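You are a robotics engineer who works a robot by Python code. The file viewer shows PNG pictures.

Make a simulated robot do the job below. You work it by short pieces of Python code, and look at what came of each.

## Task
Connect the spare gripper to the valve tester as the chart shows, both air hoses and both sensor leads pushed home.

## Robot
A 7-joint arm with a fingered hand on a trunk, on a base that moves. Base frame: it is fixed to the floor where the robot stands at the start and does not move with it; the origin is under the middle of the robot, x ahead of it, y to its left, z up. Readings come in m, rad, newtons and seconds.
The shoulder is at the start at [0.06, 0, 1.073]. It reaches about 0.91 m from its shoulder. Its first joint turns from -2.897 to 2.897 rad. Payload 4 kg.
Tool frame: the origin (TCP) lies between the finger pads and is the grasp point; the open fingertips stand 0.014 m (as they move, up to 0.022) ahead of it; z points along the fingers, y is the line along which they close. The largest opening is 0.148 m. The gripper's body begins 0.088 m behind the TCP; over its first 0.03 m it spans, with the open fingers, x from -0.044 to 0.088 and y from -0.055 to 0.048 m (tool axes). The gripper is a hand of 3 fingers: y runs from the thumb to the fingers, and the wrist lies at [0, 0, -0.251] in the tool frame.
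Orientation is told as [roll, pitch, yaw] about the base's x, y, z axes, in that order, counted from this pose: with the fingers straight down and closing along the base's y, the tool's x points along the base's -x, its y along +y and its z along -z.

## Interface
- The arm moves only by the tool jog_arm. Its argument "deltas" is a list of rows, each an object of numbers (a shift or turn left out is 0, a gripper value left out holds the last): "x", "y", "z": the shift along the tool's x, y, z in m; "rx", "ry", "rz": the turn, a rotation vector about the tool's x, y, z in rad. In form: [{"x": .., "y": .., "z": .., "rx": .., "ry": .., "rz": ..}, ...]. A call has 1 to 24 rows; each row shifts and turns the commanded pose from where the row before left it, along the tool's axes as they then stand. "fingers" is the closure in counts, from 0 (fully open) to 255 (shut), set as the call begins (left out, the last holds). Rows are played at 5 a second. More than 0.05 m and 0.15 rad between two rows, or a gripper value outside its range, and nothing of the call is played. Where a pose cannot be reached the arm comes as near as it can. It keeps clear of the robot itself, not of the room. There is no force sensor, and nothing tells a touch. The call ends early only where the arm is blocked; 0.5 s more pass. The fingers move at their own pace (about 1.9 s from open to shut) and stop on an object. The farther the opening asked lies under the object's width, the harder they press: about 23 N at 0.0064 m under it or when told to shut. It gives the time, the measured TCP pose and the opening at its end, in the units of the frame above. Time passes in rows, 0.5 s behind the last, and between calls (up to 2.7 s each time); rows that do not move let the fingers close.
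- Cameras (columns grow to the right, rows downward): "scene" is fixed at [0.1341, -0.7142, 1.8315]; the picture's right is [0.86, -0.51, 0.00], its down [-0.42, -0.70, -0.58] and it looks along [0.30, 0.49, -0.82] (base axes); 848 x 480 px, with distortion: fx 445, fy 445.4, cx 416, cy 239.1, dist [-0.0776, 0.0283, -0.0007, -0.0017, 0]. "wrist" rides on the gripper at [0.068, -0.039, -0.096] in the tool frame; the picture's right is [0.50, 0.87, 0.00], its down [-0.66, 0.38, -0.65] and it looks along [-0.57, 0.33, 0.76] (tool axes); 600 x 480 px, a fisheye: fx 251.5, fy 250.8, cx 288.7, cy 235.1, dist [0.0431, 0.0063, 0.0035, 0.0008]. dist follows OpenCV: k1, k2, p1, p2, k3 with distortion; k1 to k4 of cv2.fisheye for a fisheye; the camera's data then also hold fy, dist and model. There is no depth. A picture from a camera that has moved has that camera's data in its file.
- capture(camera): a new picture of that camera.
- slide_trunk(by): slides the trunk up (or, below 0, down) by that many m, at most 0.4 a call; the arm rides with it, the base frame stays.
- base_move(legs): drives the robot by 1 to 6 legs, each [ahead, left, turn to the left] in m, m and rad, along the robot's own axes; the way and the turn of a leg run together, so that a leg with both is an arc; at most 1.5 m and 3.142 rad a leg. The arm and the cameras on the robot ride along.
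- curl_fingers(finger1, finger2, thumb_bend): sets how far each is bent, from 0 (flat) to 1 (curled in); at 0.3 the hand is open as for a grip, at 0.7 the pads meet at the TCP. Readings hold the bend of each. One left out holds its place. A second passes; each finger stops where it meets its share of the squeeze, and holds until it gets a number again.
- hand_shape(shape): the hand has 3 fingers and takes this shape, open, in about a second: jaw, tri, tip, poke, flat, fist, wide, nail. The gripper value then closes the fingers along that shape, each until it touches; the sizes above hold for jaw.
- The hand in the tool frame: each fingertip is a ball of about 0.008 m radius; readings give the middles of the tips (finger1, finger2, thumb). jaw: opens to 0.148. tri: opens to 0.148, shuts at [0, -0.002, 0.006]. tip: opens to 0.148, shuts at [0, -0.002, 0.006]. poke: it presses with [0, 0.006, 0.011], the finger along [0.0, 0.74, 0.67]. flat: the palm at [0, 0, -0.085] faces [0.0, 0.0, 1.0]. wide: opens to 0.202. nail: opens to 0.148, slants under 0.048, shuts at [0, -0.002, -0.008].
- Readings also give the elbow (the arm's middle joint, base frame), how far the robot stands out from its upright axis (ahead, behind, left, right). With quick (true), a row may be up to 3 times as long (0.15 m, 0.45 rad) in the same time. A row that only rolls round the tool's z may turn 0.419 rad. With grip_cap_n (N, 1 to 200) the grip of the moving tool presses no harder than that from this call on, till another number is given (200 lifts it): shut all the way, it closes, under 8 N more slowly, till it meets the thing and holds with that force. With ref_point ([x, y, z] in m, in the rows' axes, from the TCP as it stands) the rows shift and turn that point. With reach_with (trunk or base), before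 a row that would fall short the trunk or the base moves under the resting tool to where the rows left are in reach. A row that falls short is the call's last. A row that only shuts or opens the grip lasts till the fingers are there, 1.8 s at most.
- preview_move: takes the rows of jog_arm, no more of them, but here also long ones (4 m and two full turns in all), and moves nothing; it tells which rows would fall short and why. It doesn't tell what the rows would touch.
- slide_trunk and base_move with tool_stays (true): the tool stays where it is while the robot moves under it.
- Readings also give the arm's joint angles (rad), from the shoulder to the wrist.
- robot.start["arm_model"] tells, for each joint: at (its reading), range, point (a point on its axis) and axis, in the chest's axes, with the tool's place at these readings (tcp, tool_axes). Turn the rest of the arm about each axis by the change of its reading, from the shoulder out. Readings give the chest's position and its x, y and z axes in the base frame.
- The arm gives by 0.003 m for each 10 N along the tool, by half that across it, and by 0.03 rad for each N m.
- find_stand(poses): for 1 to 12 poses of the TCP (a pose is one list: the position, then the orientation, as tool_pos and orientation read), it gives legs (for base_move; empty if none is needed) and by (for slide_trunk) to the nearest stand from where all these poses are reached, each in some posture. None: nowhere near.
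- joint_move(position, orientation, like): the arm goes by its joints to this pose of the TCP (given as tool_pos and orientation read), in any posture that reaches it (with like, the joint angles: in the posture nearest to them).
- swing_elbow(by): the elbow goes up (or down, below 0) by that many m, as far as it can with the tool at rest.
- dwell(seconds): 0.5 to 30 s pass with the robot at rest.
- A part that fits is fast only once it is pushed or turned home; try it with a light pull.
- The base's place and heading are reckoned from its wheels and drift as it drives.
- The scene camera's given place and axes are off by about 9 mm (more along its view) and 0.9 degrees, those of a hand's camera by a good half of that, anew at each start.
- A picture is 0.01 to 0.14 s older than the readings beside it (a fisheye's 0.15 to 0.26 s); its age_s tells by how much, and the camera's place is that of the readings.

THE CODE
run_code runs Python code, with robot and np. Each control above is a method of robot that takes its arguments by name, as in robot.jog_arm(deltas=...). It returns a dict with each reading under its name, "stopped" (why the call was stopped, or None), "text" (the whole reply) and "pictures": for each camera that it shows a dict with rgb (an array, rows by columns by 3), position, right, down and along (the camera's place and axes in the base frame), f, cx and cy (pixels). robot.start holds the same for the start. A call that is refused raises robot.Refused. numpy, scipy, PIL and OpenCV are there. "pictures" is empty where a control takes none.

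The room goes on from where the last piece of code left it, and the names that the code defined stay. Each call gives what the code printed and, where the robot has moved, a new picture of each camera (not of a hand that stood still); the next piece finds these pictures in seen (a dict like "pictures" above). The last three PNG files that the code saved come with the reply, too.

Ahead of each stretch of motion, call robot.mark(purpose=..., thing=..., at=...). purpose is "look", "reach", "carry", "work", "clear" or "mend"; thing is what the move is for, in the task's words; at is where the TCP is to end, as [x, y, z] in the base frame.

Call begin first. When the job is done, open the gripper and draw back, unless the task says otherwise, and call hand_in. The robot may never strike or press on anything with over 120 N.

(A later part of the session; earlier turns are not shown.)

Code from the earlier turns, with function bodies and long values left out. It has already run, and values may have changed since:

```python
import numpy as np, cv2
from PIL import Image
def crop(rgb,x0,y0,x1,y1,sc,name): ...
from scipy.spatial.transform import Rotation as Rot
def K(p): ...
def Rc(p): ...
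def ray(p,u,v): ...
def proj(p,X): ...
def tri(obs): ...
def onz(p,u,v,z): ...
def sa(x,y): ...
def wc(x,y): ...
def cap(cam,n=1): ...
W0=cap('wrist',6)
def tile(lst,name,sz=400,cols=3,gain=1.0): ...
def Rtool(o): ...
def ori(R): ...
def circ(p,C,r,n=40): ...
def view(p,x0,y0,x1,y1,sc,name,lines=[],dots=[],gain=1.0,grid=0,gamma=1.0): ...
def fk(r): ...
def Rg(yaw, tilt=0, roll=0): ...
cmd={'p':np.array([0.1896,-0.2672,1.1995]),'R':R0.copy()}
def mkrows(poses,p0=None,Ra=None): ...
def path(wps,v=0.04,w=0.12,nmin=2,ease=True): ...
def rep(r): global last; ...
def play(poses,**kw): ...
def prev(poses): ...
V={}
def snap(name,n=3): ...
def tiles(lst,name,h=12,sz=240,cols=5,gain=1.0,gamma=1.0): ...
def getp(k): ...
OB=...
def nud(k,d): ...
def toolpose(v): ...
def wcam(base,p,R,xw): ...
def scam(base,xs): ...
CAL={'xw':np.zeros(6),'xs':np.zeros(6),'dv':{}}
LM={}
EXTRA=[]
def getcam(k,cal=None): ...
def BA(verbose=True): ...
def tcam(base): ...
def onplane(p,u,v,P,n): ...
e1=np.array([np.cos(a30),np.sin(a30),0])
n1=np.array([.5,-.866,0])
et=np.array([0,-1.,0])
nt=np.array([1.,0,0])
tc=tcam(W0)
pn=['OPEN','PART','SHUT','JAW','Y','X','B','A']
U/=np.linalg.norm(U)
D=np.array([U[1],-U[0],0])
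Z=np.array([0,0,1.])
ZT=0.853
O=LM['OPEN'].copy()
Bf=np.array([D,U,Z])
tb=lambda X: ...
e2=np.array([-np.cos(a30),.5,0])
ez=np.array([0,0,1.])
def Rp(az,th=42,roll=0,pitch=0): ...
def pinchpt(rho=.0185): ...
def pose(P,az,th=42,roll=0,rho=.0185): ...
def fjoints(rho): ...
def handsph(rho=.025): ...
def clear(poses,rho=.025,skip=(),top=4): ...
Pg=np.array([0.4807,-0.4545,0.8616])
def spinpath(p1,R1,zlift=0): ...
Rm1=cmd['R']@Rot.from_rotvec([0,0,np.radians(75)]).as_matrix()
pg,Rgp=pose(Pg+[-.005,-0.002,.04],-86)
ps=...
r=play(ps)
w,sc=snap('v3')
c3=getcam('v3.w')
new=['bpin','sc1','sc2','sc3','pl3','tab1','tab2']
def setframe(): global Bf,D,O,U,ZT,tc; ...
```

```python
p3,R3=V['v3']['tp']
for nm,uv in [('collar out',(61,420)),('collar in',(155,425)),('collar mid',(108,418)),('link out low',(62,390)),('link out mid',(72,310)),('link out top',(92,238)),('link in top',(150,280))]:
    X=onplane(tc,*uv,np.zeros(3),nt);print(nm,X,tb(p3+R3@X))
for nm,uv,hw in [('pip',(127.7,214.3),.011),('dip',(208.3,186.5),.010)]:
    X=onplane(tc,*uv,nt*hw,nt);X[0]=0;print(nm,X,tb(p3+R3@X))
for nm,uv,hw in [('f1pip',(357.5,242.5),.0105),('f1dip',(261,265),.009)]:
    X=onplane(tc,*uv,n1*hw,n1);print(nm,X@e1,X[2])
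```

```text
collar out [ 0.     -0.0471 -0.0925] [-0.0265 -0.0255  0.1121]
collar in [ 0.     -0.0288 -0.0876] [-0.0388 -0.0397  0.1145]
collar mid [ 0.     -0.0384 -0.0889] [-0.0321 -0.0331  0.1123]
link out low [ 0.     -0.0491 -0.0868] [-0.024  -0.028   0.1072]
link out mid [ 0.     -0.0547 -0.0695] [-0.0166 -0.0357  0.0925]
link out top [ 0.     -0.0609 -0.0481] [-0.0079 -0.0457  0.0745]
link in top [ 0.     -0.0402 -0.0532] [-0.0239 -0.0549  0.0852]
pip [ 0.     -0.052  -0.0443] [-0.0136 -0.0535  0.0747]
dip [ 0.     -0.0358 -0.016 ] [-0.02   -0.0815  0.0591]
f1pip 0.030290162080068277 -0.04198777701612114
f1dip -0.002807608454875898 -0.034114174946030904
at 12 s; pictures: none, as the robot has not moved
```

```python
r=robot.curl_fingers(finger2=0.61,thumb_bend=0.605);rep(r);print(r['text'])
```

```text
t 12.6 stopped None pos [0.4771, -0.4598, 0.9126] meas-cmd mm [ 1.2 -0.4  0.4] fk-cmd [-0.  -1.  -0.1] rot err deg [-0.08 -0.07 -0.18]
  q [-0.176, 1.346, -1.428, 1.66, 1.302, 0.677, 1.129] bend [1.0, 0.61, 0.61] tips [[-0.018, -0.0118, -0.0448], [-0.0222, 0.0135, 0.0052], [-0.0005, -0.019, -0.0011]] w 0.0334
t: 12.6
tool_pos: [0.4771, -0.4598, 0.9126]
orientation: [0.423, 0.62, 2.298]
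gripper_width: 0.0334
shape: fingers
bend: [1.0, 0.61, 0.61]
fingertips: [[-0.018, -0.0118, -0.0448], [-0.0222, 0.0135, 0.0052], [-0.0005, -0.019, -0.0011]]
joint angles: [-0.176, 1.346, -1.428, 1.66, 1.302, 0.677, 1.129]
elbow: [0.3875, 0.0214, 1.1405]
trunk travel left (down, up): [-0.508, 0.082]
robot x, y, heading: [0.0005, 0.0024, -0.003]
stands out: [0.569, 0.285, 0.309, 0.47]
chest position: [-0.0002, -0.0004, 1.0712]
chest axes: [[1.0, 0.0, -0.0001], [0.0, 1.0, 0.0], [0.0001, 0.0, 1.0]]
at 13 s; pictures: scene, wrist
```

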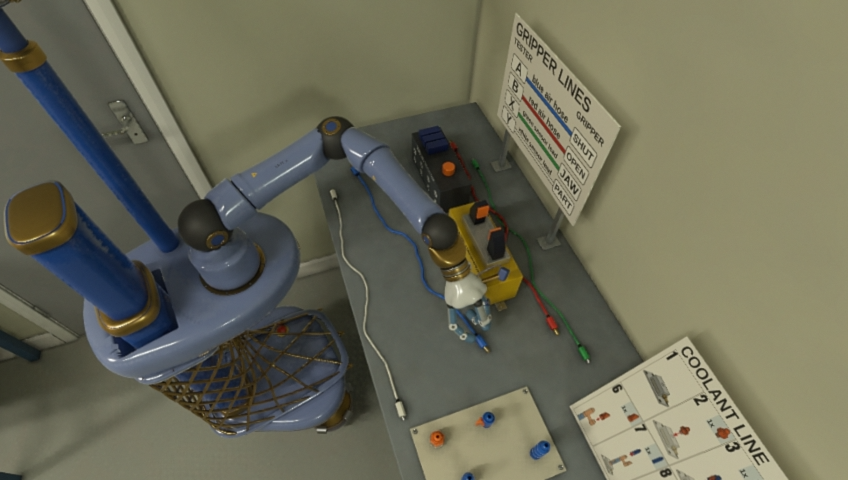

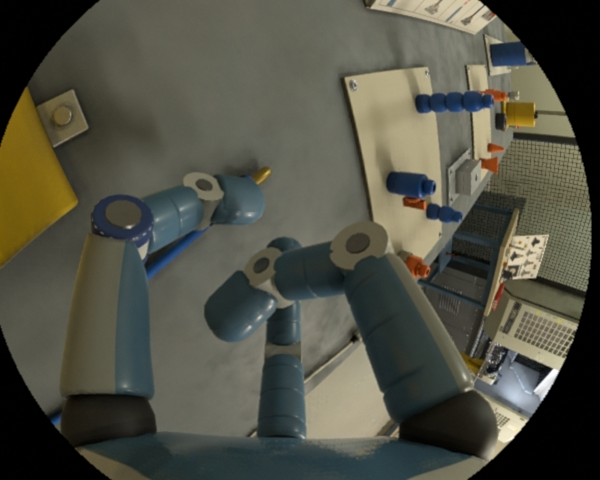

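```python
w,sc=snap('v3b')
r=robot.curl_fingers(finger1=0.87);rep(r)
```

```text
t 13.8 stopped None pos [0.4771, -0.4598, 0.9125] meas-cmd mm [ 1.2 -0.4  0.3] fk-cmd [-0.  -1.  -0.1] rot err deg [-0.08 -0.07 -0.18]
  q [-0.176, 1.346, -1.428, 1.66, 1.302, 0.677, 1.129] bend [0.88, 0.61, 0.61] tips [[-0.0145, -0.0085, -0.0234], [-0.0222, 0.0135, 0.0052], [-0.0005, -0.019, -0.0011]] w 0.0134
at 14 s; pictures: scene, wrist
```

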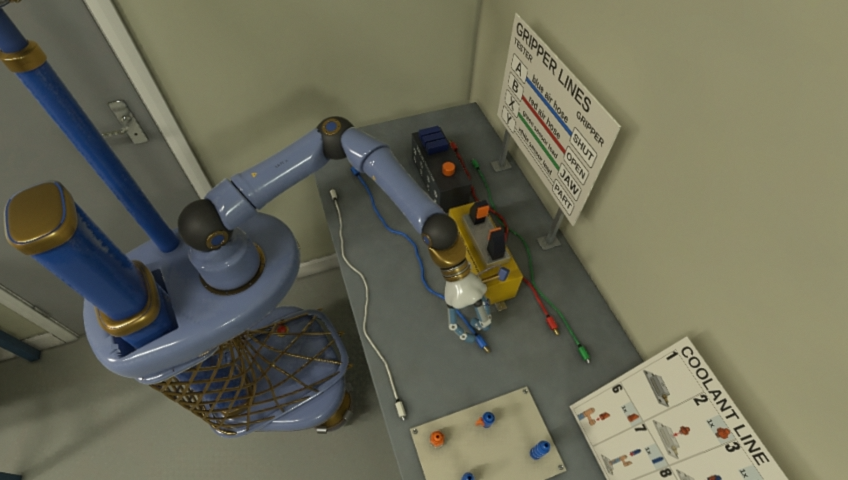

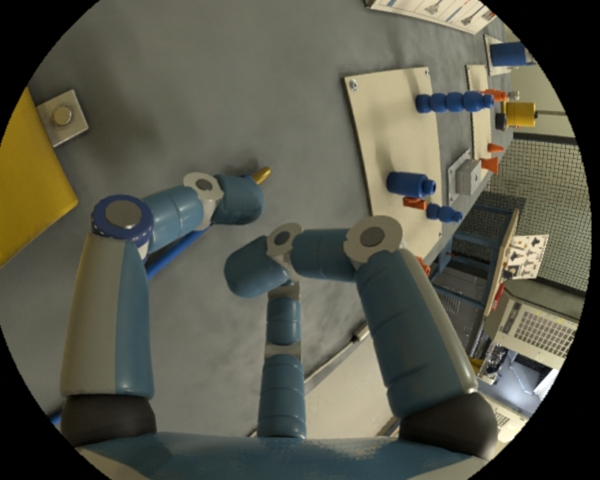

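```python
r=robot.curl_fingers(thumb_bend=0.57);rep(r)
```

```text
t 14.7 stopped None pos [0.4771, -0.4599, 0.9126] meas-cmd mm [ 1.2 -0.5  0.4] fk-cmd [-0.  -1.  -0.1] rot err deg [-0.08 -0.07 -0.18]
  q [-0.176, 1.346, -1.428, 1.66, 1.302, 0.677, 1.129] bend [0.87, 0.61, 0.57] tips [[-0.0134, -0.0079, -0.0223], [-0.0222, 0.0135, 0.0052], [-0.0003, -0.0247, -0.002]] w 0.0144
at 15 s; pictures: scene, wrist
```

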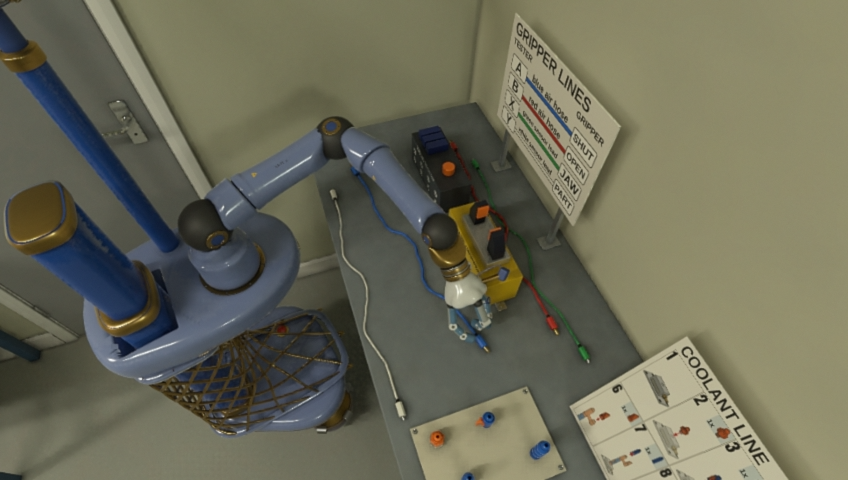

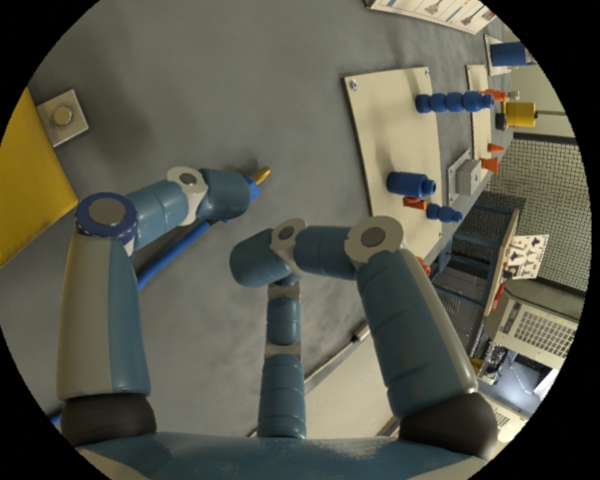

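```python
robot.mark(purpose='mend',thing='thumb bent short: reset the pinch for the blue air hose plug',at=[float(a) for a in cmd['p']])
r=robot.jog_arm(deltas=[{},{},{}],fingers=175);rep(r)
```

```text
t 16.9 stopped None pos [0.4771, -0.4599, 0.9125] meas-cmd mm [ 1.2 -0.5  0.3] fk-cmd [-0.  -1.  -0.1] rot err deg [-0.08 -0.07 -0.18]
  q [-0.176, 1.346, -1.428, 1.66, 1.302, 0.677, 1.129] bend [0.58, 0.58, 0.57] tips [[0.0272, 0.015, 0.0049], [-0.0271, 0.0151, 0.0062], [-0.0002, -0.0306, 0.0067]] w 0.0477
at 17 s; pictures: scene, wrist
```

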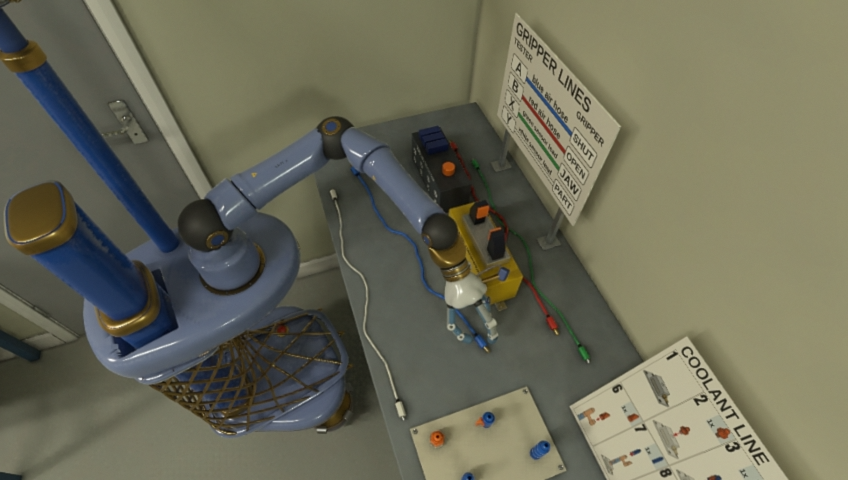

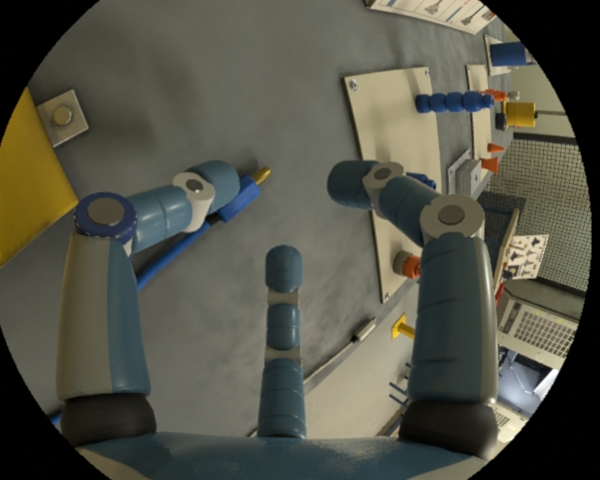

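```python
w,sc=snap('v3c')
robot.mark(purpose='reach',thing='blue air hose, plug at the gripper end',at=[0.479,-0.46,0.872])
r=robot.curl_fingers(finger1=0.87,finger2=0.61,thumb_bend=0.61);rep(r)
def go(wps,settle=1,**kw):
    pk={k:kw.pop(k) for k in('v','w','nmin','ease') if k in kw}
    ps=path(wps,**pk);return play(ps+[ps[-1]]*settle,**kw)
Pg=np.array([0.4788,-0.4560,0.8612])
tg=pose(Pg+[0,0,.018],-86);clear([tg])
r=go([tg],v=.01,settle=2)
w,sc=snap('v4')
view(w,150,110,390,330,5,'a.png',[circ(tc,np.array(t),.008) for t in r['fingertips']],grid=10,gamma=.7)
```

```text
t 18.2 stopped None pos [0.4771, -0.4598, 0.9126] meas-cmd mm [ 1.2 -0.4  0.4] fk-cmd [-0.  -1.  -0.1] rot err deg [-0.08 -0.07 -0.18]
  q [-0.176, 1.346, -1.428, 1.66, 1.302, 0.677, 1.129] bend [0.84, 0.61, 0.61] tips [[-0.0104, -0.0057, -0.0184], [-0.0209, 0.0119, 0.0056], [-0.0002, -0.0244, 0.0058]] w 0.0163
clear [('yellow', (0.0057, 'th0', 0)), ('table', (0.016, 'f22', 0)), ('rail', (0.0384, 'palm-0.12', 0)), ('jaws', (0.0462, 'palm-0.12', 0))]
t 19.7 stopped None pos [0.4796, -0.4589, 0.8899] meas-cmd mm [ 0.6 -0.   0.1] fk-cmd [-0.5 -0.6 -1.5] rot err deg [-0.08 -0.07 -0.18]
  q [-0.169, 1.374, -1.388, 1.653, 1.323, 0.644, 1.14] bend [0.87, 0.61, 0.62] tips [[-0.0133, -0.0083, -0.0211], [-0.0209, 0.0119, 0.0056], [0.0001, -0.0161, -0.0018]] w 0.0098
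at 20 s; pictures: scene, wrist, a.png
```

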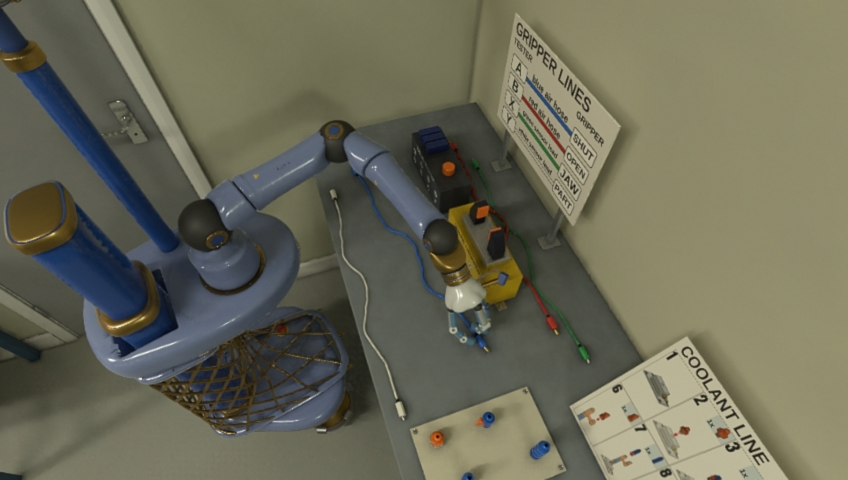

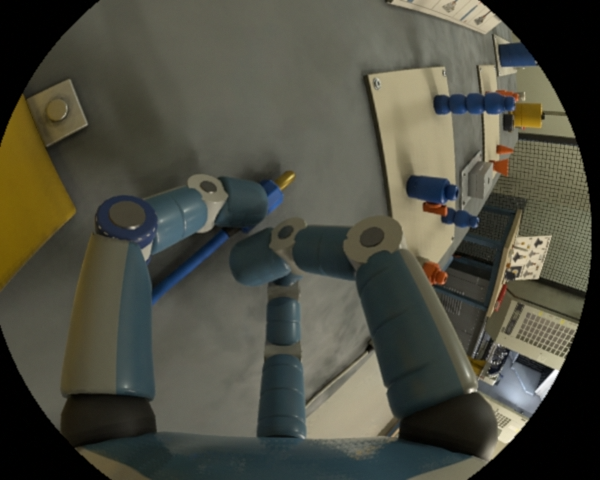

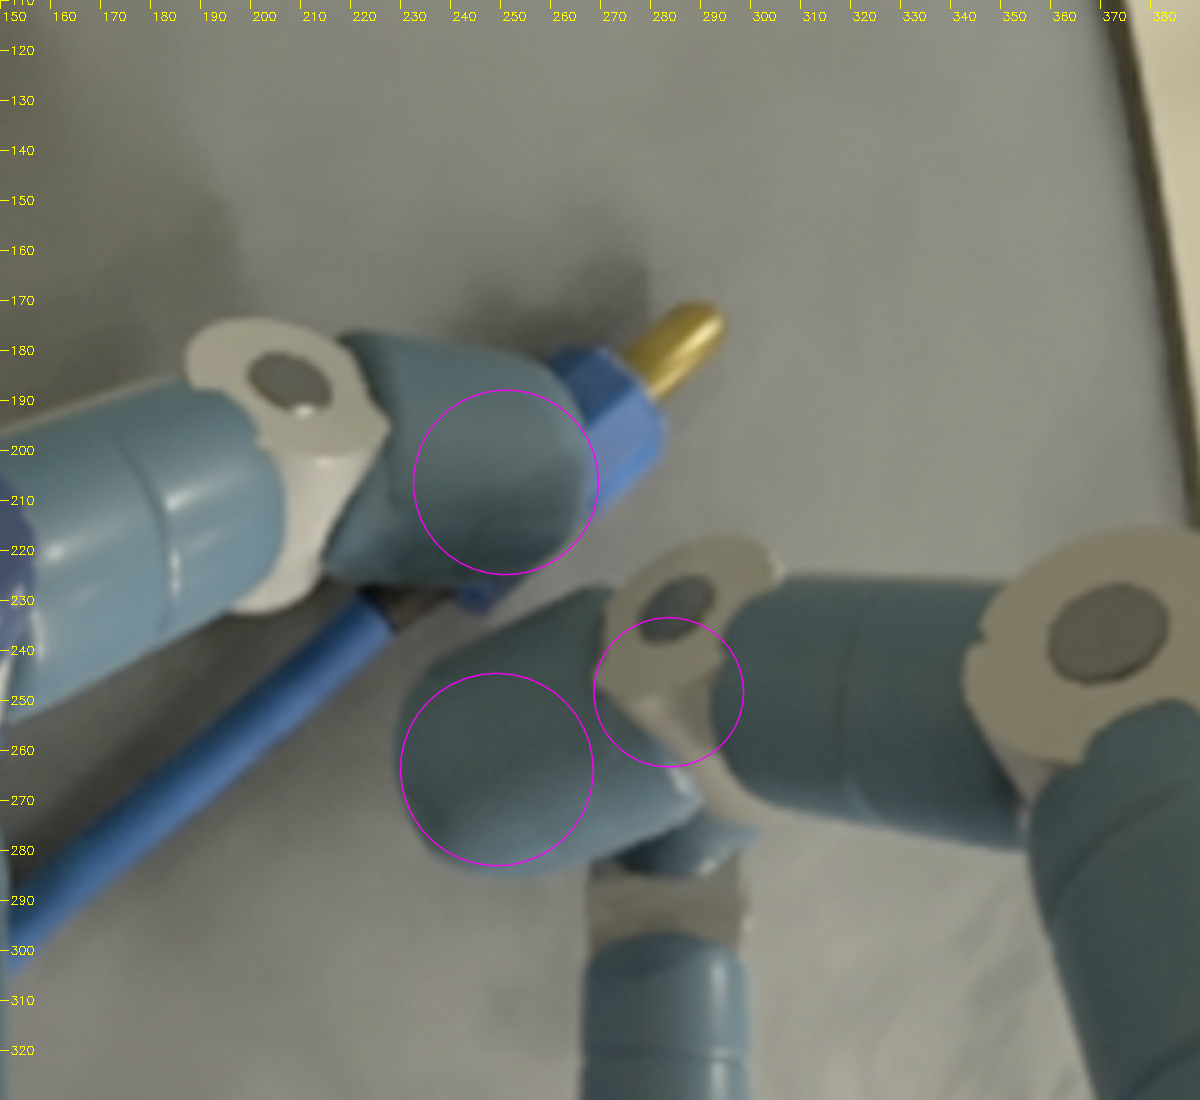

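```python
ims=[]
for k in('v0','v1','v3c'):
    row=[]
    for t in V[k]['r']['fingertips']:
        u,v=proj(tc,t)
        row.append(view(V[k]['w'],u-32,v-32,u+32,v+32,6,None,[circ(tc,np.array(t),.008),(circ(tc,np.array(t),.0095),(0,255,0))],gamma=.7)[:380,:380])
    ims.append(np.hstack(row))
Image.fromarray(np.vstack(ims)).save('a.png')
OB['v3b.w']={};OB['v4.w']={}
def track(src,dst,labels,h=9,search=14):
    a=getp(src)['rgb'];b=getp(dst)['rgb'];cb=getcam(dst);out={}
    for l in labels:
        u,v=OB[src][l];pu,pv=proj(cb,LM[l])+(np.array([u,v])-proj(getcam(src),LM[l]))
        T=cv2.getRectSubPix(a,(2*h+1,2*h+1),(u,v)).astype(np.float32);I=cv2.getRectSubPix(b,(2*(h+search)+1,)*2,(pu,pv)).astype(np.float32)
        m=cv2.matchTemplate(I,T,cv2.TM_CCOEFF_NORMED);j,i=np.unravel_index(m.argmax(),m.shape)
        if 0<i<m.shape[1]-1 and 0<j<m.shape[0]-1:
            di=.5*(m[j,i-1]-m[j,i+1])/(m[j,i-1]-2*m[j,i]+m[j,i+1]);dj=.5*(m[j-1,i]-m[j+1,i])/(m[j-1,i]-2*m[j,i]+m[j+1,i])
            out[l]=(pu+i+di-search,pv+j+dj-search);print(l,np.round(out[l],1),'pred err',round(i+di-search,1),round(j+dj-search,1),round(float(m.max()),2))
    OB.setdefault(dst,{}).update(out)
ls=list(OB['v3.w']);track('v3.w','v3b.w',ls,search=6);track('v3b.w','v4.w',ls,search=6)
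del OB['v3.w']
BA(False);setframe();print(LM['bb'],LM['bpin'],CAL['dv'])
```

```text
pl2 [343.7  76.8] pred err -0.5 -0.6 0.97
yb [ 78.6 201.8] pred err -0.2 1.3 0.99
bolt [ 62.1 115.1] pred err -1.2 1.1 0.97
bpin [269.8 169.8] pred err 0.2 0.3 0.98
sc2 [354.1  85.2] pred err -0.3 -0.4 0.96
pl3 [427.7  66. ] pred err -0.5 -1.0 0.97
sc3 [426.9  72.8] pred err -0.6 -1.1 0.98
tab1 [72.6 88.8] pred err -1.3 1.1 0.99
tab2 [ 88.7 128.2] pred err -1.2 1.1 0.99
pl2 [367.2  74.6] pred err -0.3 0.9 0.97
yb [ 76.7 211.3] pred err 1.1 0.4 0.95
bolt [ 58.  110.3] pred err 2.2 1.4 0.73
bpin [293.7 174.1] pred err 0.3 0.3 0.96
sc2 [377.5  83.5] pred err -0.2 0.4 0.98
pl3 [444.5  65.7] pred err -0.3 0.5 0.95
sc3 [443.7  72.5] pred err -0.7 0.3 0.96
tab1 [69.6 78.2] pred err 1.3 0.2 0.99
tab2 [ 88.2 124.5] pred err 1.2 0.2 0.98
cost 21.6 n 112 xw [-0.0065  0.0058  0.0034  0.0026 -0.0054  0.0068] +- [0.0007 0.0007 0.0026 0.0019 0.0031 0.0034] 
xs [ 0.0101  0.0012 -0.0035  0.0047 -0.0097 -0.0047] +- [0.0064 0.0033 0.0042 0.004  0.0058 0.0048]
ZT 0.8552180205300621 az -12.568613682250326
[ 0.4785 -0.4421  0.8631] [ 0.4793 -0.4909  0.8618] {'v0': array([-0.0001,  0.0001,  0.0001,  0.0003, -0.    ,  0.001 ]), 'v1': array([-0.0002,  0.0004, -0.0006,  0.0008,  0.0008, -0.0003]), 'v2': array([ 0.0001, -0.0006,  0.0007, -0.0008, -0.0001, -0.0003]), 'v3b': array([-0.0001, -0.0002, -0.0003,  0.0004,  0.    , -0.0002]), 'v4': array([ 0.0003,  0.0002,  0.0002, -0.    , -0.0001,  0.0002])}
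at 20 s; pictures: a.png
```

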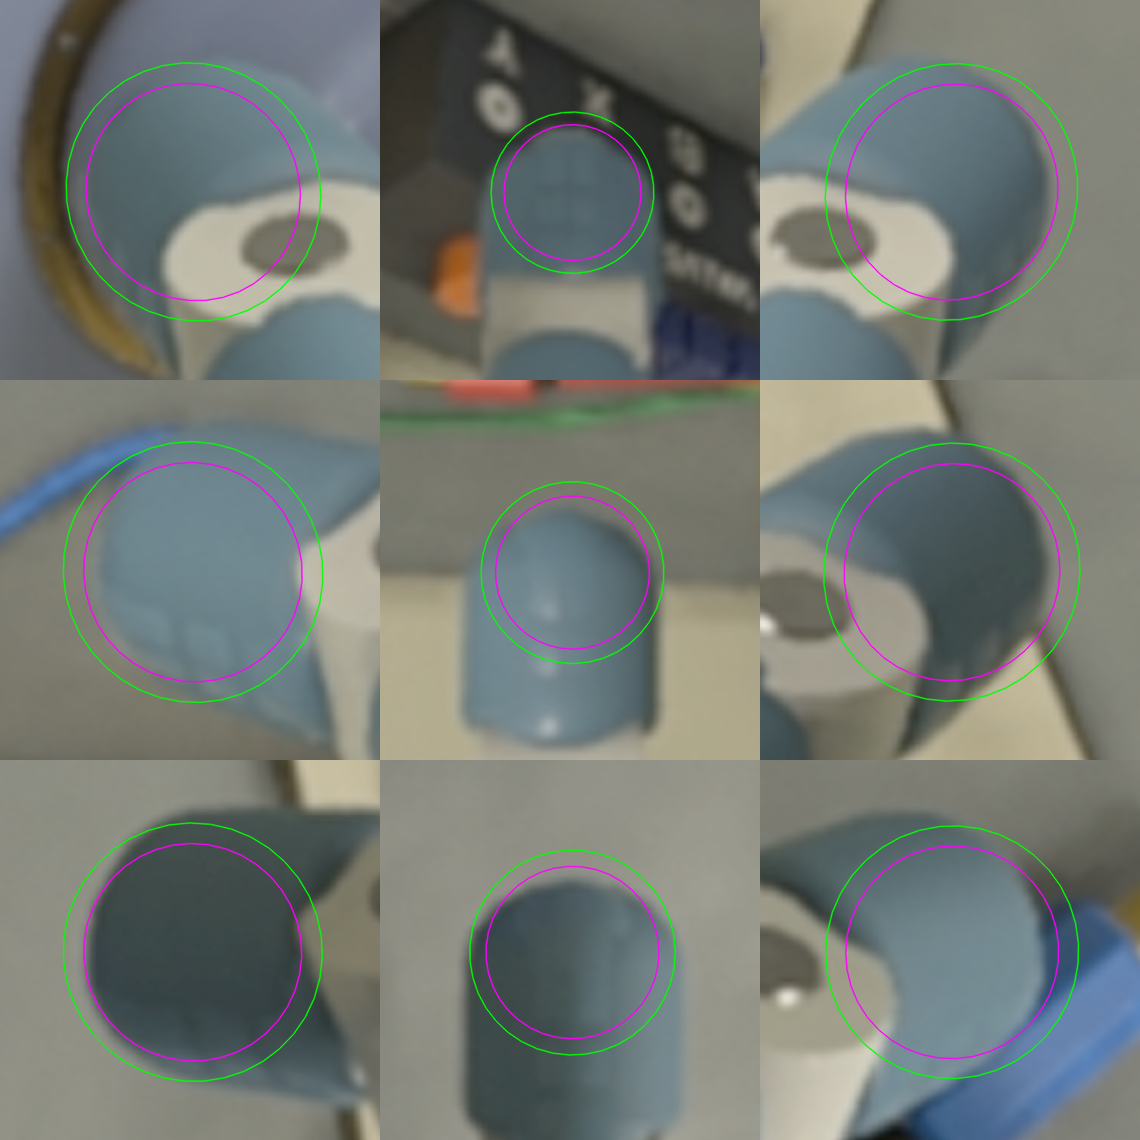

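```python
EXTRA[:]=[lambda cal,L:(cal['xw'][2]-.0045)/.0008]
BA(False);setframe();print(LM['bb'],LM['bpin'])
TH=np.array([0,-.018,-.0012]);F2=.018*e2+.006*ez
def pframe(T=TH,F=F2,th=33):
    l=(T-F)/np.linalg.norm(T-F);zp=ez-(ez@l)*l;zp/=np.linalg.norm(zp);fp=np.cross(zp,l)
    t=np.radians(th);a=np.cos(t)*fp+np.sin(t)*zp;up=np.cross(a,l)
    return (T+F)/2,np.array([a,l,up])
def pose(P,az,th=33,roll=0,pitch=0):
    c,M=pframe(th=th);R=Rot.from_euler('ZYX',[az,-pitch,roll],degrees=True).as_matrix()@M
    return np.array(P,float)-R@c,R
def handsph(rho=.025):
    C=[];nm=[];Jt=fjoints(rho);Jt=[(.038,-.092),(Jt[1][0]+.003,-.045),(Jt[2][0],-.017),(rho,-.0018)];Jf=fjoints(rho);Jf[0]=(.038,-.092)
    for e,J,n in((e2,Jf,'f2'),(et,Jt,'th'),(e1,[(.038,-.092),(.030,-.042),(-.003,-.034),(-.0215,-.045)],'f1')):
        rr=[.013,.013,.011,.0085]
        for i in range(3):
            for t in np.linspace(0,1,5):
                a=np.array(J[i])*(1-t)+np.array(J[i+1])*t;C.append([*(a[0]*e+a[1]*ez),rr[i]*(1-t)+rr[i+1]*t]);nm.append(n+str(i))
    for z,rr in((-.125,.05),(-.16,.042),(-.2,.042),(-.251,.05)): C.append([0,0,z,rr]);nm.append('palm%.2f'%z)
    for t in(0,.5,1): C.append([.071-.035*t,-.039+.02*t,-.103-.035*t,.018-.008*t]);nm.append('cam')
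    return np.array(C),nm
print(pframe())
Pg=np.array([0.4788,-0.4560,ZT+.0085])
for az,th,ro in[(-89,33,0),(-85,33,0),(-85,28,0),(-85,28,-4),(-85,25,0)]:
    print(az,th,ro,end=' ');clear([pose(Pg,az,th,ro)],top=3)
for th in(25,28,33):
    print(th,end=' ');clear([pose(LM['SHUT']-.021*D,-12.7,th)],rho=.018,top=3)
```

```text
cost 21.7 n 113 xw [-0.0067  0.0058  0.0044  0.0026 -0.0045  0.0061] +- [0.0006 0.0007 0.0008 0.0019 0.0022 0.0029] 
xs [ 0.0101  0.0012 -0.0042  0.005  -0.0103 -0.0057] +- [0.0064 0.0033 0.0039 0.0039 0.0057 0.0042]
ZT 0.8541924561673155 az -12.631278859799764
[ 0.4785 -0.4426  0.8622] [ 0.4793 -0.4914  0.8609]
(array([-0.0078, -0.0045,  0.0024]), array([[ 0.7876,  0.3132,  0.5307],
       [ 0.4872, -0.8438, -0.225 ],
       [ 0.3773,  0.4358, -0.8172]]))
-89 33 0 clear [('yellow', (-0.0143, 'palm-0.12', 0)), ('jaws', (-0.0113, 'palm-0.25', 0)), ('table', (-0.0026, 'th2', 0))]
-85 33 0 clear [('yellow', (-0.011, 'palm-0.12', 0)), ('table', (-0.0026, 'th2', 0)), ('jaws', (-0.0024, 'palm-0.25', 0))]
-85 28 0 clear [('yellow', (-0.0069, 'palm-0.12', 0)), ('jaws', (-0.0028, 'palm-0.25', 0)), ('table', (-0.0023, 'th2', 0))]
-85 28 -4 clear [('jaws', (-0.0175, 'palm-0.25', 0)), ('yellow', (-0.0142, 'palm-0.12', 0)), ('table', (-0.0039, 'th2', 0))]
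-85 25 0 clear [('yellow', (-0.0036, 'palm-0.12', 0)), ('table', (-0.0022, 'th2', 0)), ('jaws', (-0.0002, 'palm-0.25', 0))]
25 clear [('yellow', (-0.0002, 'f10', 0)), ('rail', (0.004, 'f10', 0)), ('jaws', (0.013, 'f10', 0))]
28 clear [('yellow', (0.0017, 'f10', 0)), ('rail', (0.0069, 'f10', 0)), ('jaws', (0.0154, 'f10', 0))]
33 clear [('yellow', (0.0053, 'f10', 0)), ('rail', (0.0119, 'f10', 0)), ('jaws', (0.0199, 'f10', 0))]
at 20 s; pictures: none, as the robot has not moved
```

```python
Pg=np.array([0.4788,-0.4572,ZT+.009])
for az,th,ro in[(-77,33,5),(-77,32,4),(-79,33,6)]:
    print(az,th,ro,end=' ');clear([pose(Pg,az,th,ro)],top=3)
r=robot.curl_fingers(finger1=1.0,thumb_bend=0.57);rep(r)
tg=pose(Pg+[0,0,.012],-77,33,5);ps=path([tg],v=.01,w=.06);clear(ps)
r=play(ps+[ps[-1]]*2)
w,sc=snap('v5')
def plugl(c,P,az,pitch=0,L=.030,AF=.0165,pl=.014,pd=.0068,roll=0):
    # P: centre of the body's rear face
    R=Rot.from_euler('ZYX',[az,-pitch,roll],degrees=True).as_matrix();out=[]
    an=np.radians(22.5+45*np.arange(9));rr=AF/2/np.cos(np.pi/8)
    ring=lambda x,r,an:P+np.stack([np.full(len(an),x),r*np.cos(an),r*np.sin(an)],1)@R.T
    out+=[proj(c,ring(0,rr,an)),proj(c,ring(L,rr,an))]
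    t=np.linspace(0,2*np.pi,25);out+=[proj(c,ring(L+pl-.002,pd/2,t)),proj(c,[P+R[:,0]*L,P+R[:,0]*(L+pl)])]
    return [(o,(0,255,0)) for o in out]
c=getcam('v5.w')
view(w,150,110,390,330,5,'a.png',[circ(tc,np.array(t),.008) for t in r['fingertips']]+plugl(c,np.array([.4785,-.4465,ZT+.008]),-89),grid=10,gamma=.7)
view(sc,430,260,530,360,9,'b.png',grid=10)
p,R=V['v5']['tp'];print([p+R@np.array(t) for t in r['fingertips']])
```

```text
-77 33 5 clear [('table', (-0.0022, 'f22', 0)), ('yellow', (0.0065, 'palm-0.12', 0)), ('jaws', (0.0335, 'palm-0.25', 0))]
-77 32 4 clear [('table', (-0.0017, 'f22', 0)), ('yellow', (0.0049, 'palm-0.12', 0)), ('jaws', (0.0292, 'palm-0.25', 0))]
-79 33 6 clear [('table', (-0.0025, 'f22', 0)), ('yellow', (0.0065, 'palm-0.12', 0)), ('jaws', (0.0326, 'palm-0.25', 0))]
t 21.0 stopped None pos [0.4796, -0.4589, 0.8901] meas-cmd mm [ 0.6 -0.   0.3] fk-cmd [-0.1 -0.4 -0.8] rot err deg [-0.08 -0.07 -0.18]
  q [-0.169, 1.372, -1.388, 1.653, 1.323, 0.644, 1.14] bend [0.99, 0.61, 0.57] tips [[-0.0177, -0.011, -0.0439], [-0.0209, 0.0119, 0.0056], [0.0002, -0.0253, -0.0005]] w 0.033
clear [('yellow', (0.0056, 'th0', 0)), ('table', (0.0098, 'f22', 5)), ('rail', (0.0365, 'palm-0.12', 4)), ('jaws', (0.0372, 'palm-0.25', 5))]
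t 22.8 stopped None pos [0.4804, -0.4627, 0.882] meas-cmd mm [ 0.2  0.6 -0.1] fk-cmd [0.6 1.3 0.4] rot err deg [0.05 0.17 0.01]
  q [-0.065, 1.395, -1.414, 1.478, 1.204, 0.867, 1.171] bend [1.0, 0.61, 0.57] tips [[-0.0181, -0.0108, -0.0464], [-0.0209, 0.0119, 0.0056], [0.0002, -0.0253, -0.0005]] w 0.0347
[array([ 0.4792, -0.4196,  0.9094]), array([ 0.458 , -0.4578,  0.8732]), array([ 0.5005, -0.4498,  0.8735])]
at 23 s; pictures: scene, wrist, a.png, b.png
```

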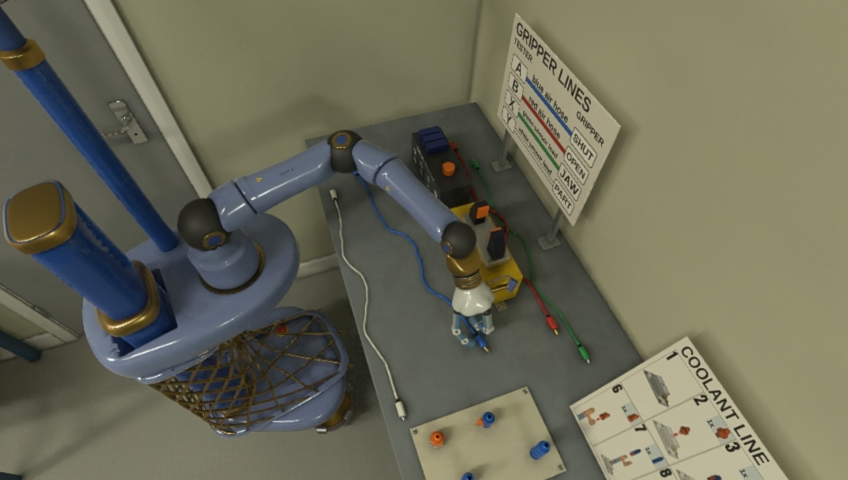

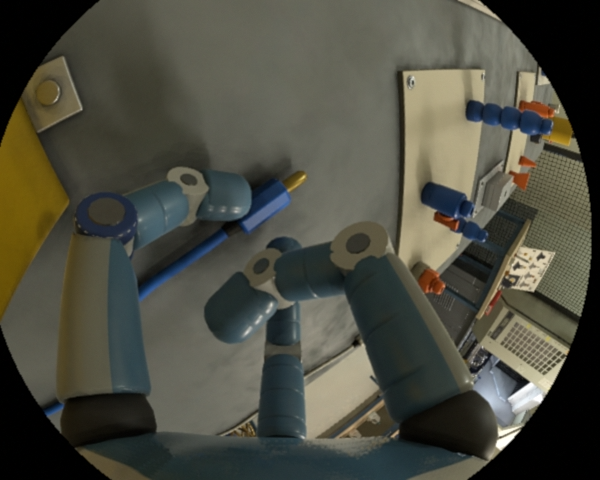

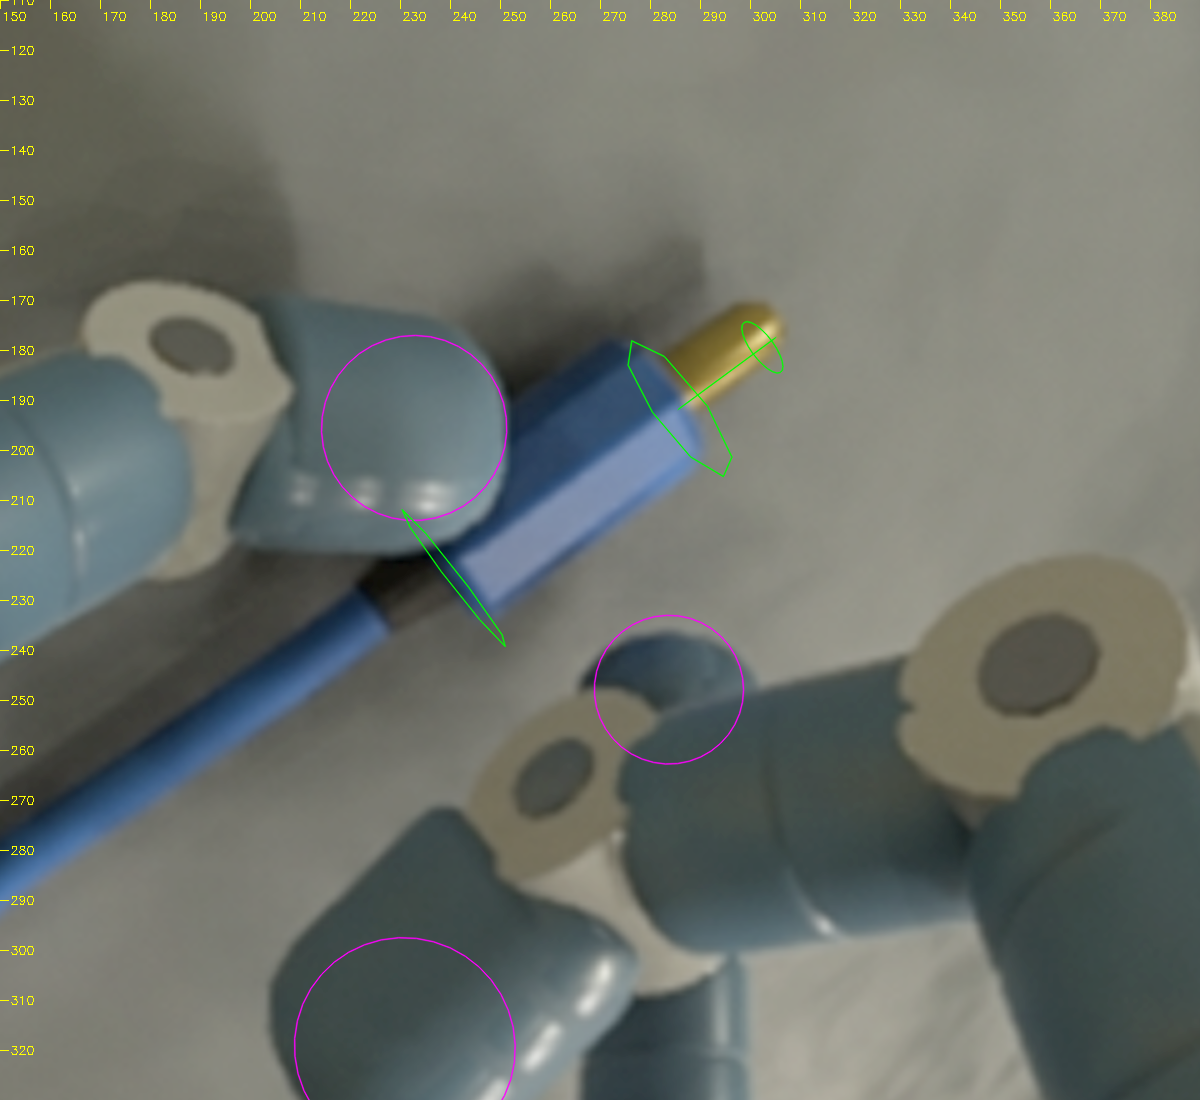

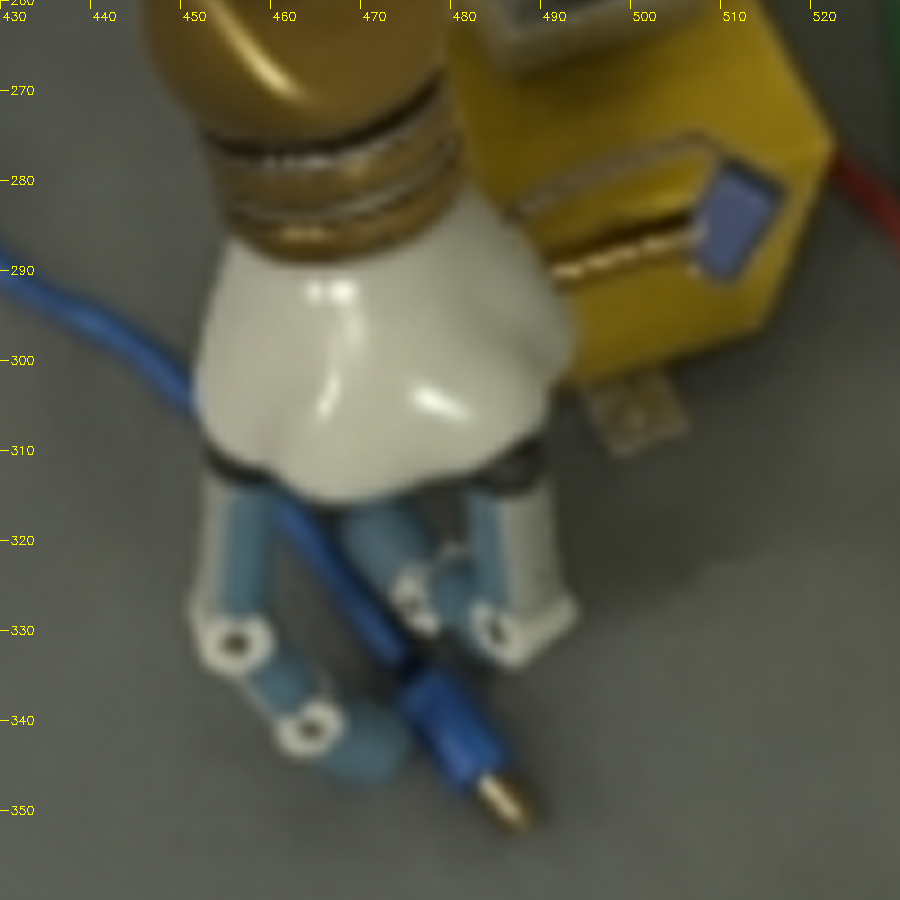

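```python
track('v4.w','v5.w',['pl2','bpin','sc2','pl3','sc3','tab1','tab2','yb'],h=7,search=8)
OB['v5.w']['bb']=(231,227.5);OB['v4.w'].pop('bolt',None)
BA(False);setframe();print(LM['bb'],LM['bpin'],CAL['dv'])
def bil(img,q):
    q=np.asarray(q,np.float32).reshape(1,-1,2);return cv2.remap(img,q[...,0],q[...,1],cv2.INTER_CUBIC,borderMode=cv2.BORDER_REPLICATE)[0]
def plugsil(c,P,R,g,nb=7,npn=4):
    # silhouette sample points of body (octagon edges) and pin; P = centre of the body's FRONT face
    L,AF,pl,pd=g[:4];a=R[:,0];o=np.array(c['position']);pts=[];nrm=[];tag=[]
    v=P-o;n=np.cross(a,v);n/=np.linalg.norm(n)
    an=np.radians(22.5+45*np.arange(8));Vv=(AF/2/np.cos(np.pi/8))*(np.outer(np.cos(an),R[:,1])+np.outer(np.sin(an),R[:,2]))
    vp=v-(v@a)*a;ang=(Vv@n)/(np.linalg.norm(vp)+Vv@vp/np.linalg.norm(vp))
    for sgn in(1,-1):
        e=Vv[np.argmax(sgn*ang)]
        for x in np.linspace(-.002,-L+.002,nb): pts.append(P+x*a+e);nrm.append(sgn*n);tag.append(('b',sgn,x))
        for x in np.linspace(.0035 if pl>.011 else .003,pl-.004 if pl>.011 else pl-.002,npn): pts.append(P+x*a+sgn*n*pd/2);nrm.append(sgn*n);tag.append(('p',sgn,x))
    pts=np.array(pts);uv=proj(c,pts);nn=proj(c,pts+1e-4*np.array(nrm))-uv
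    tt=proj(c,pts+1e-4*a)-uv;tt/=np.linalg.norm(tt,axis=1)[:,None];nn-=tt*(nn*tt).sum(1)[:,None];nn/=np.linalg.norm(nn,axis=1)[:,None]
    return uv,nn,tag
def edges(img,uv,nn,rng=4):
    f=cv2.GaussianBlur(img.astype(np.float32),(0,0),.6);ss=np.arange(-rng-1,rng+1.01,.25);out=[];st=[]
    for q,n in zip(uv,nn):
        t=np.array([-n[1],n[0]]);pr=np.mean([bil(f,q+k*t+np.outer(ss,n)) for k in(-1,0,1)],0)
        gr=np.linalg.norm(pr[4:]-pr[:-4],axis=1);x=ss[2:-2];j=gr[2:-2].argmax()+2
        wv=np.maximum(gr[max(j-4,0):j+5]-.6*gr[j],0);out.append(q+n*(wv@x[max(j-4,0):j+5])/wv.sum());st.append(gr[j])
    return np.array(out),np.array(st)
c=getcam('v5.w');c2=getcam('v2.w')
GA=[.030,.0152,.014,.0066]
a=LM['bpin']-LM['bb'];print(np.linalg.norm(a));a/=np.linalg.norm(a)
ims=[]
for cc,box in((c,(210,160,320,250)),(c2,(240,85,350,175))):
    ims.append(view(cc,*box,6,None,plugl(cc,LM['bb']+.004*a,np.degrees(np.arctan2(a[1],a[0])),np.degrees(np.arcsin(a[2])),AF=.0155,pl=.0145),gamma=.7))
Image.fromarray(np.hstack(ims)).save('a.png')
```

```text
pl2 [401.4  71.6] pred err 0.4 -1.1 0.97
bpin [306.  174.3] pred err 1.2 -1.7 0.97
sc2 [411.5  82.2] pred err 1.2 -1.4 0.79
pl3 [483.9  68.6] pred err 0.3 -1.5 0.94
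sc3 [482.6  75.5] pred err 1.3 -2.0 0.93
tab1 [63.  55.4] pred err -2.7 -1.8 0.99
tab2 [ 83.2 109.1] pred err -2.2 -1.6 0.97
yb [ 70.5 202.6] pred err -2.0 1.1 0.95
cost 31.4 n 129 xw [-0.0067  0.0065  0.0047  0.0024 -0.0026  0.0065] +- [0.0006 0.0006 0.0008 0.0019 0.0021 0.0028] 
xs [ 0.0102  0.0021 -0.0037  0.0058 -0.0112 -0.0065] +- [0.0064 0.0033 0.0038 0.0039 0.0057 0.0042]
ZT 0.8533859935707966 az -12.724660958106435
[ 0.4794 -0.4427  0.861 ] [ 0.4794 -0.4917  0.8613] {'v0': array([-0.    ,  0.0001,  0.    ,  0.0003, -0.    ,  0.001 ]), 'v1': array([-0.0002,  0.0004, -0.0005,  0.0008,  0.0007, -0.0003]), 'v2': array([ 0.0001, -0.0005,  0.0007, -0.0009, -0.0002, -0.0003]), 'v3b': array([ 0.0002, -0.0001, -0.    ,  0.0003, -0.0001,  0.0001]), 'v4': array([ 0.0005,  0.0002,  0.0004, -0.0001, -0.0001,  0.0007]), 'v5': array([-0.0007, -0.0001, -0.0006,  0.0002,  0.0002, -0.0008])}
0.04901078222085361
at 23 s; pictures: a.png
```

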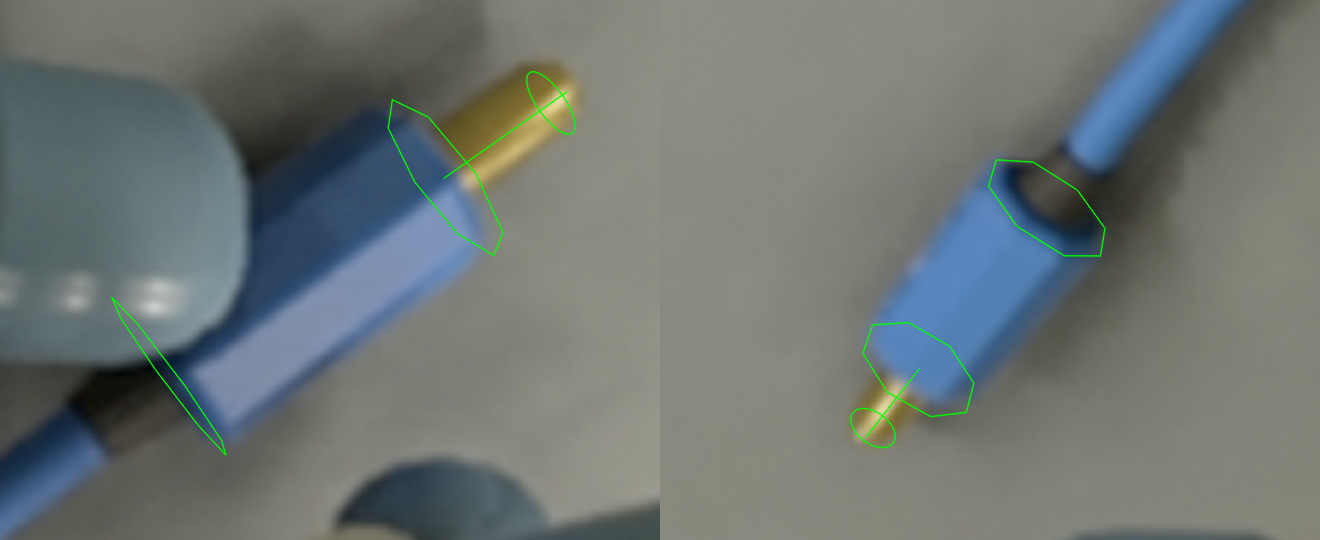

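```python
r=go([(cmd['p']+[.001,-.001,-.012],None)],v=.004,nmin=3,settle=1)
w,sc=snap('v6',1)
im1=view(w,180,140,340,280,5,None,gamma=.7)
r=robot.curl_fingers(finger2=0.7,thumb_bend=0.7);rep(r)
w,sc=snap('v7',1)
im2=view(w,180,140,340,280,5,None,gamma=.7)
Image.fromarray(np.hstack([im1,im2])).save('a.png')
view(sc,430,260,530,360,9,'b.png',grid=10)
```

```text
t 24.3 stopped None pos [0.4805, -0.4638, 0.8694] meas-cmd mm [-0.7  0.5 -0.7] fk-cmd [ 0.4  0.6 -0.1] rot err deg [0.05 0.17 0.01]
  q [-0.056, 1.41, -1.395, 1.47, 1.213, 0.85, 1.176] bend [1.0, 0.61, 0.57] tips [[-0.0181, -0.0108, -0.0464], [-0.0209, 0.0119, 0.0056], [0.0002, -0.0253, -0.0005]] w 0.0347
t 25.6 stopped None pos [0.4803, -0.465, 0.8729] meas-cmd mm [-0.9 -0.7  2.8] fk-cmd [-0.6  0.6  2.5] rot err deg [-0.22  0.28  0.  ]
  q [-0.058, 1.41, -1.4, 1.47, 1.208, 0.853, 1.178] bend [1.0, 0.58, 0.86] tips [[-0.0181, -0.0108, -0.0464], [-0.02, 0.0162, 0.0125], [0.0001, 0.013, -0.0102]] w 0.0307
at 27 s; pictures: scene, wrist, a.png, b.png
```

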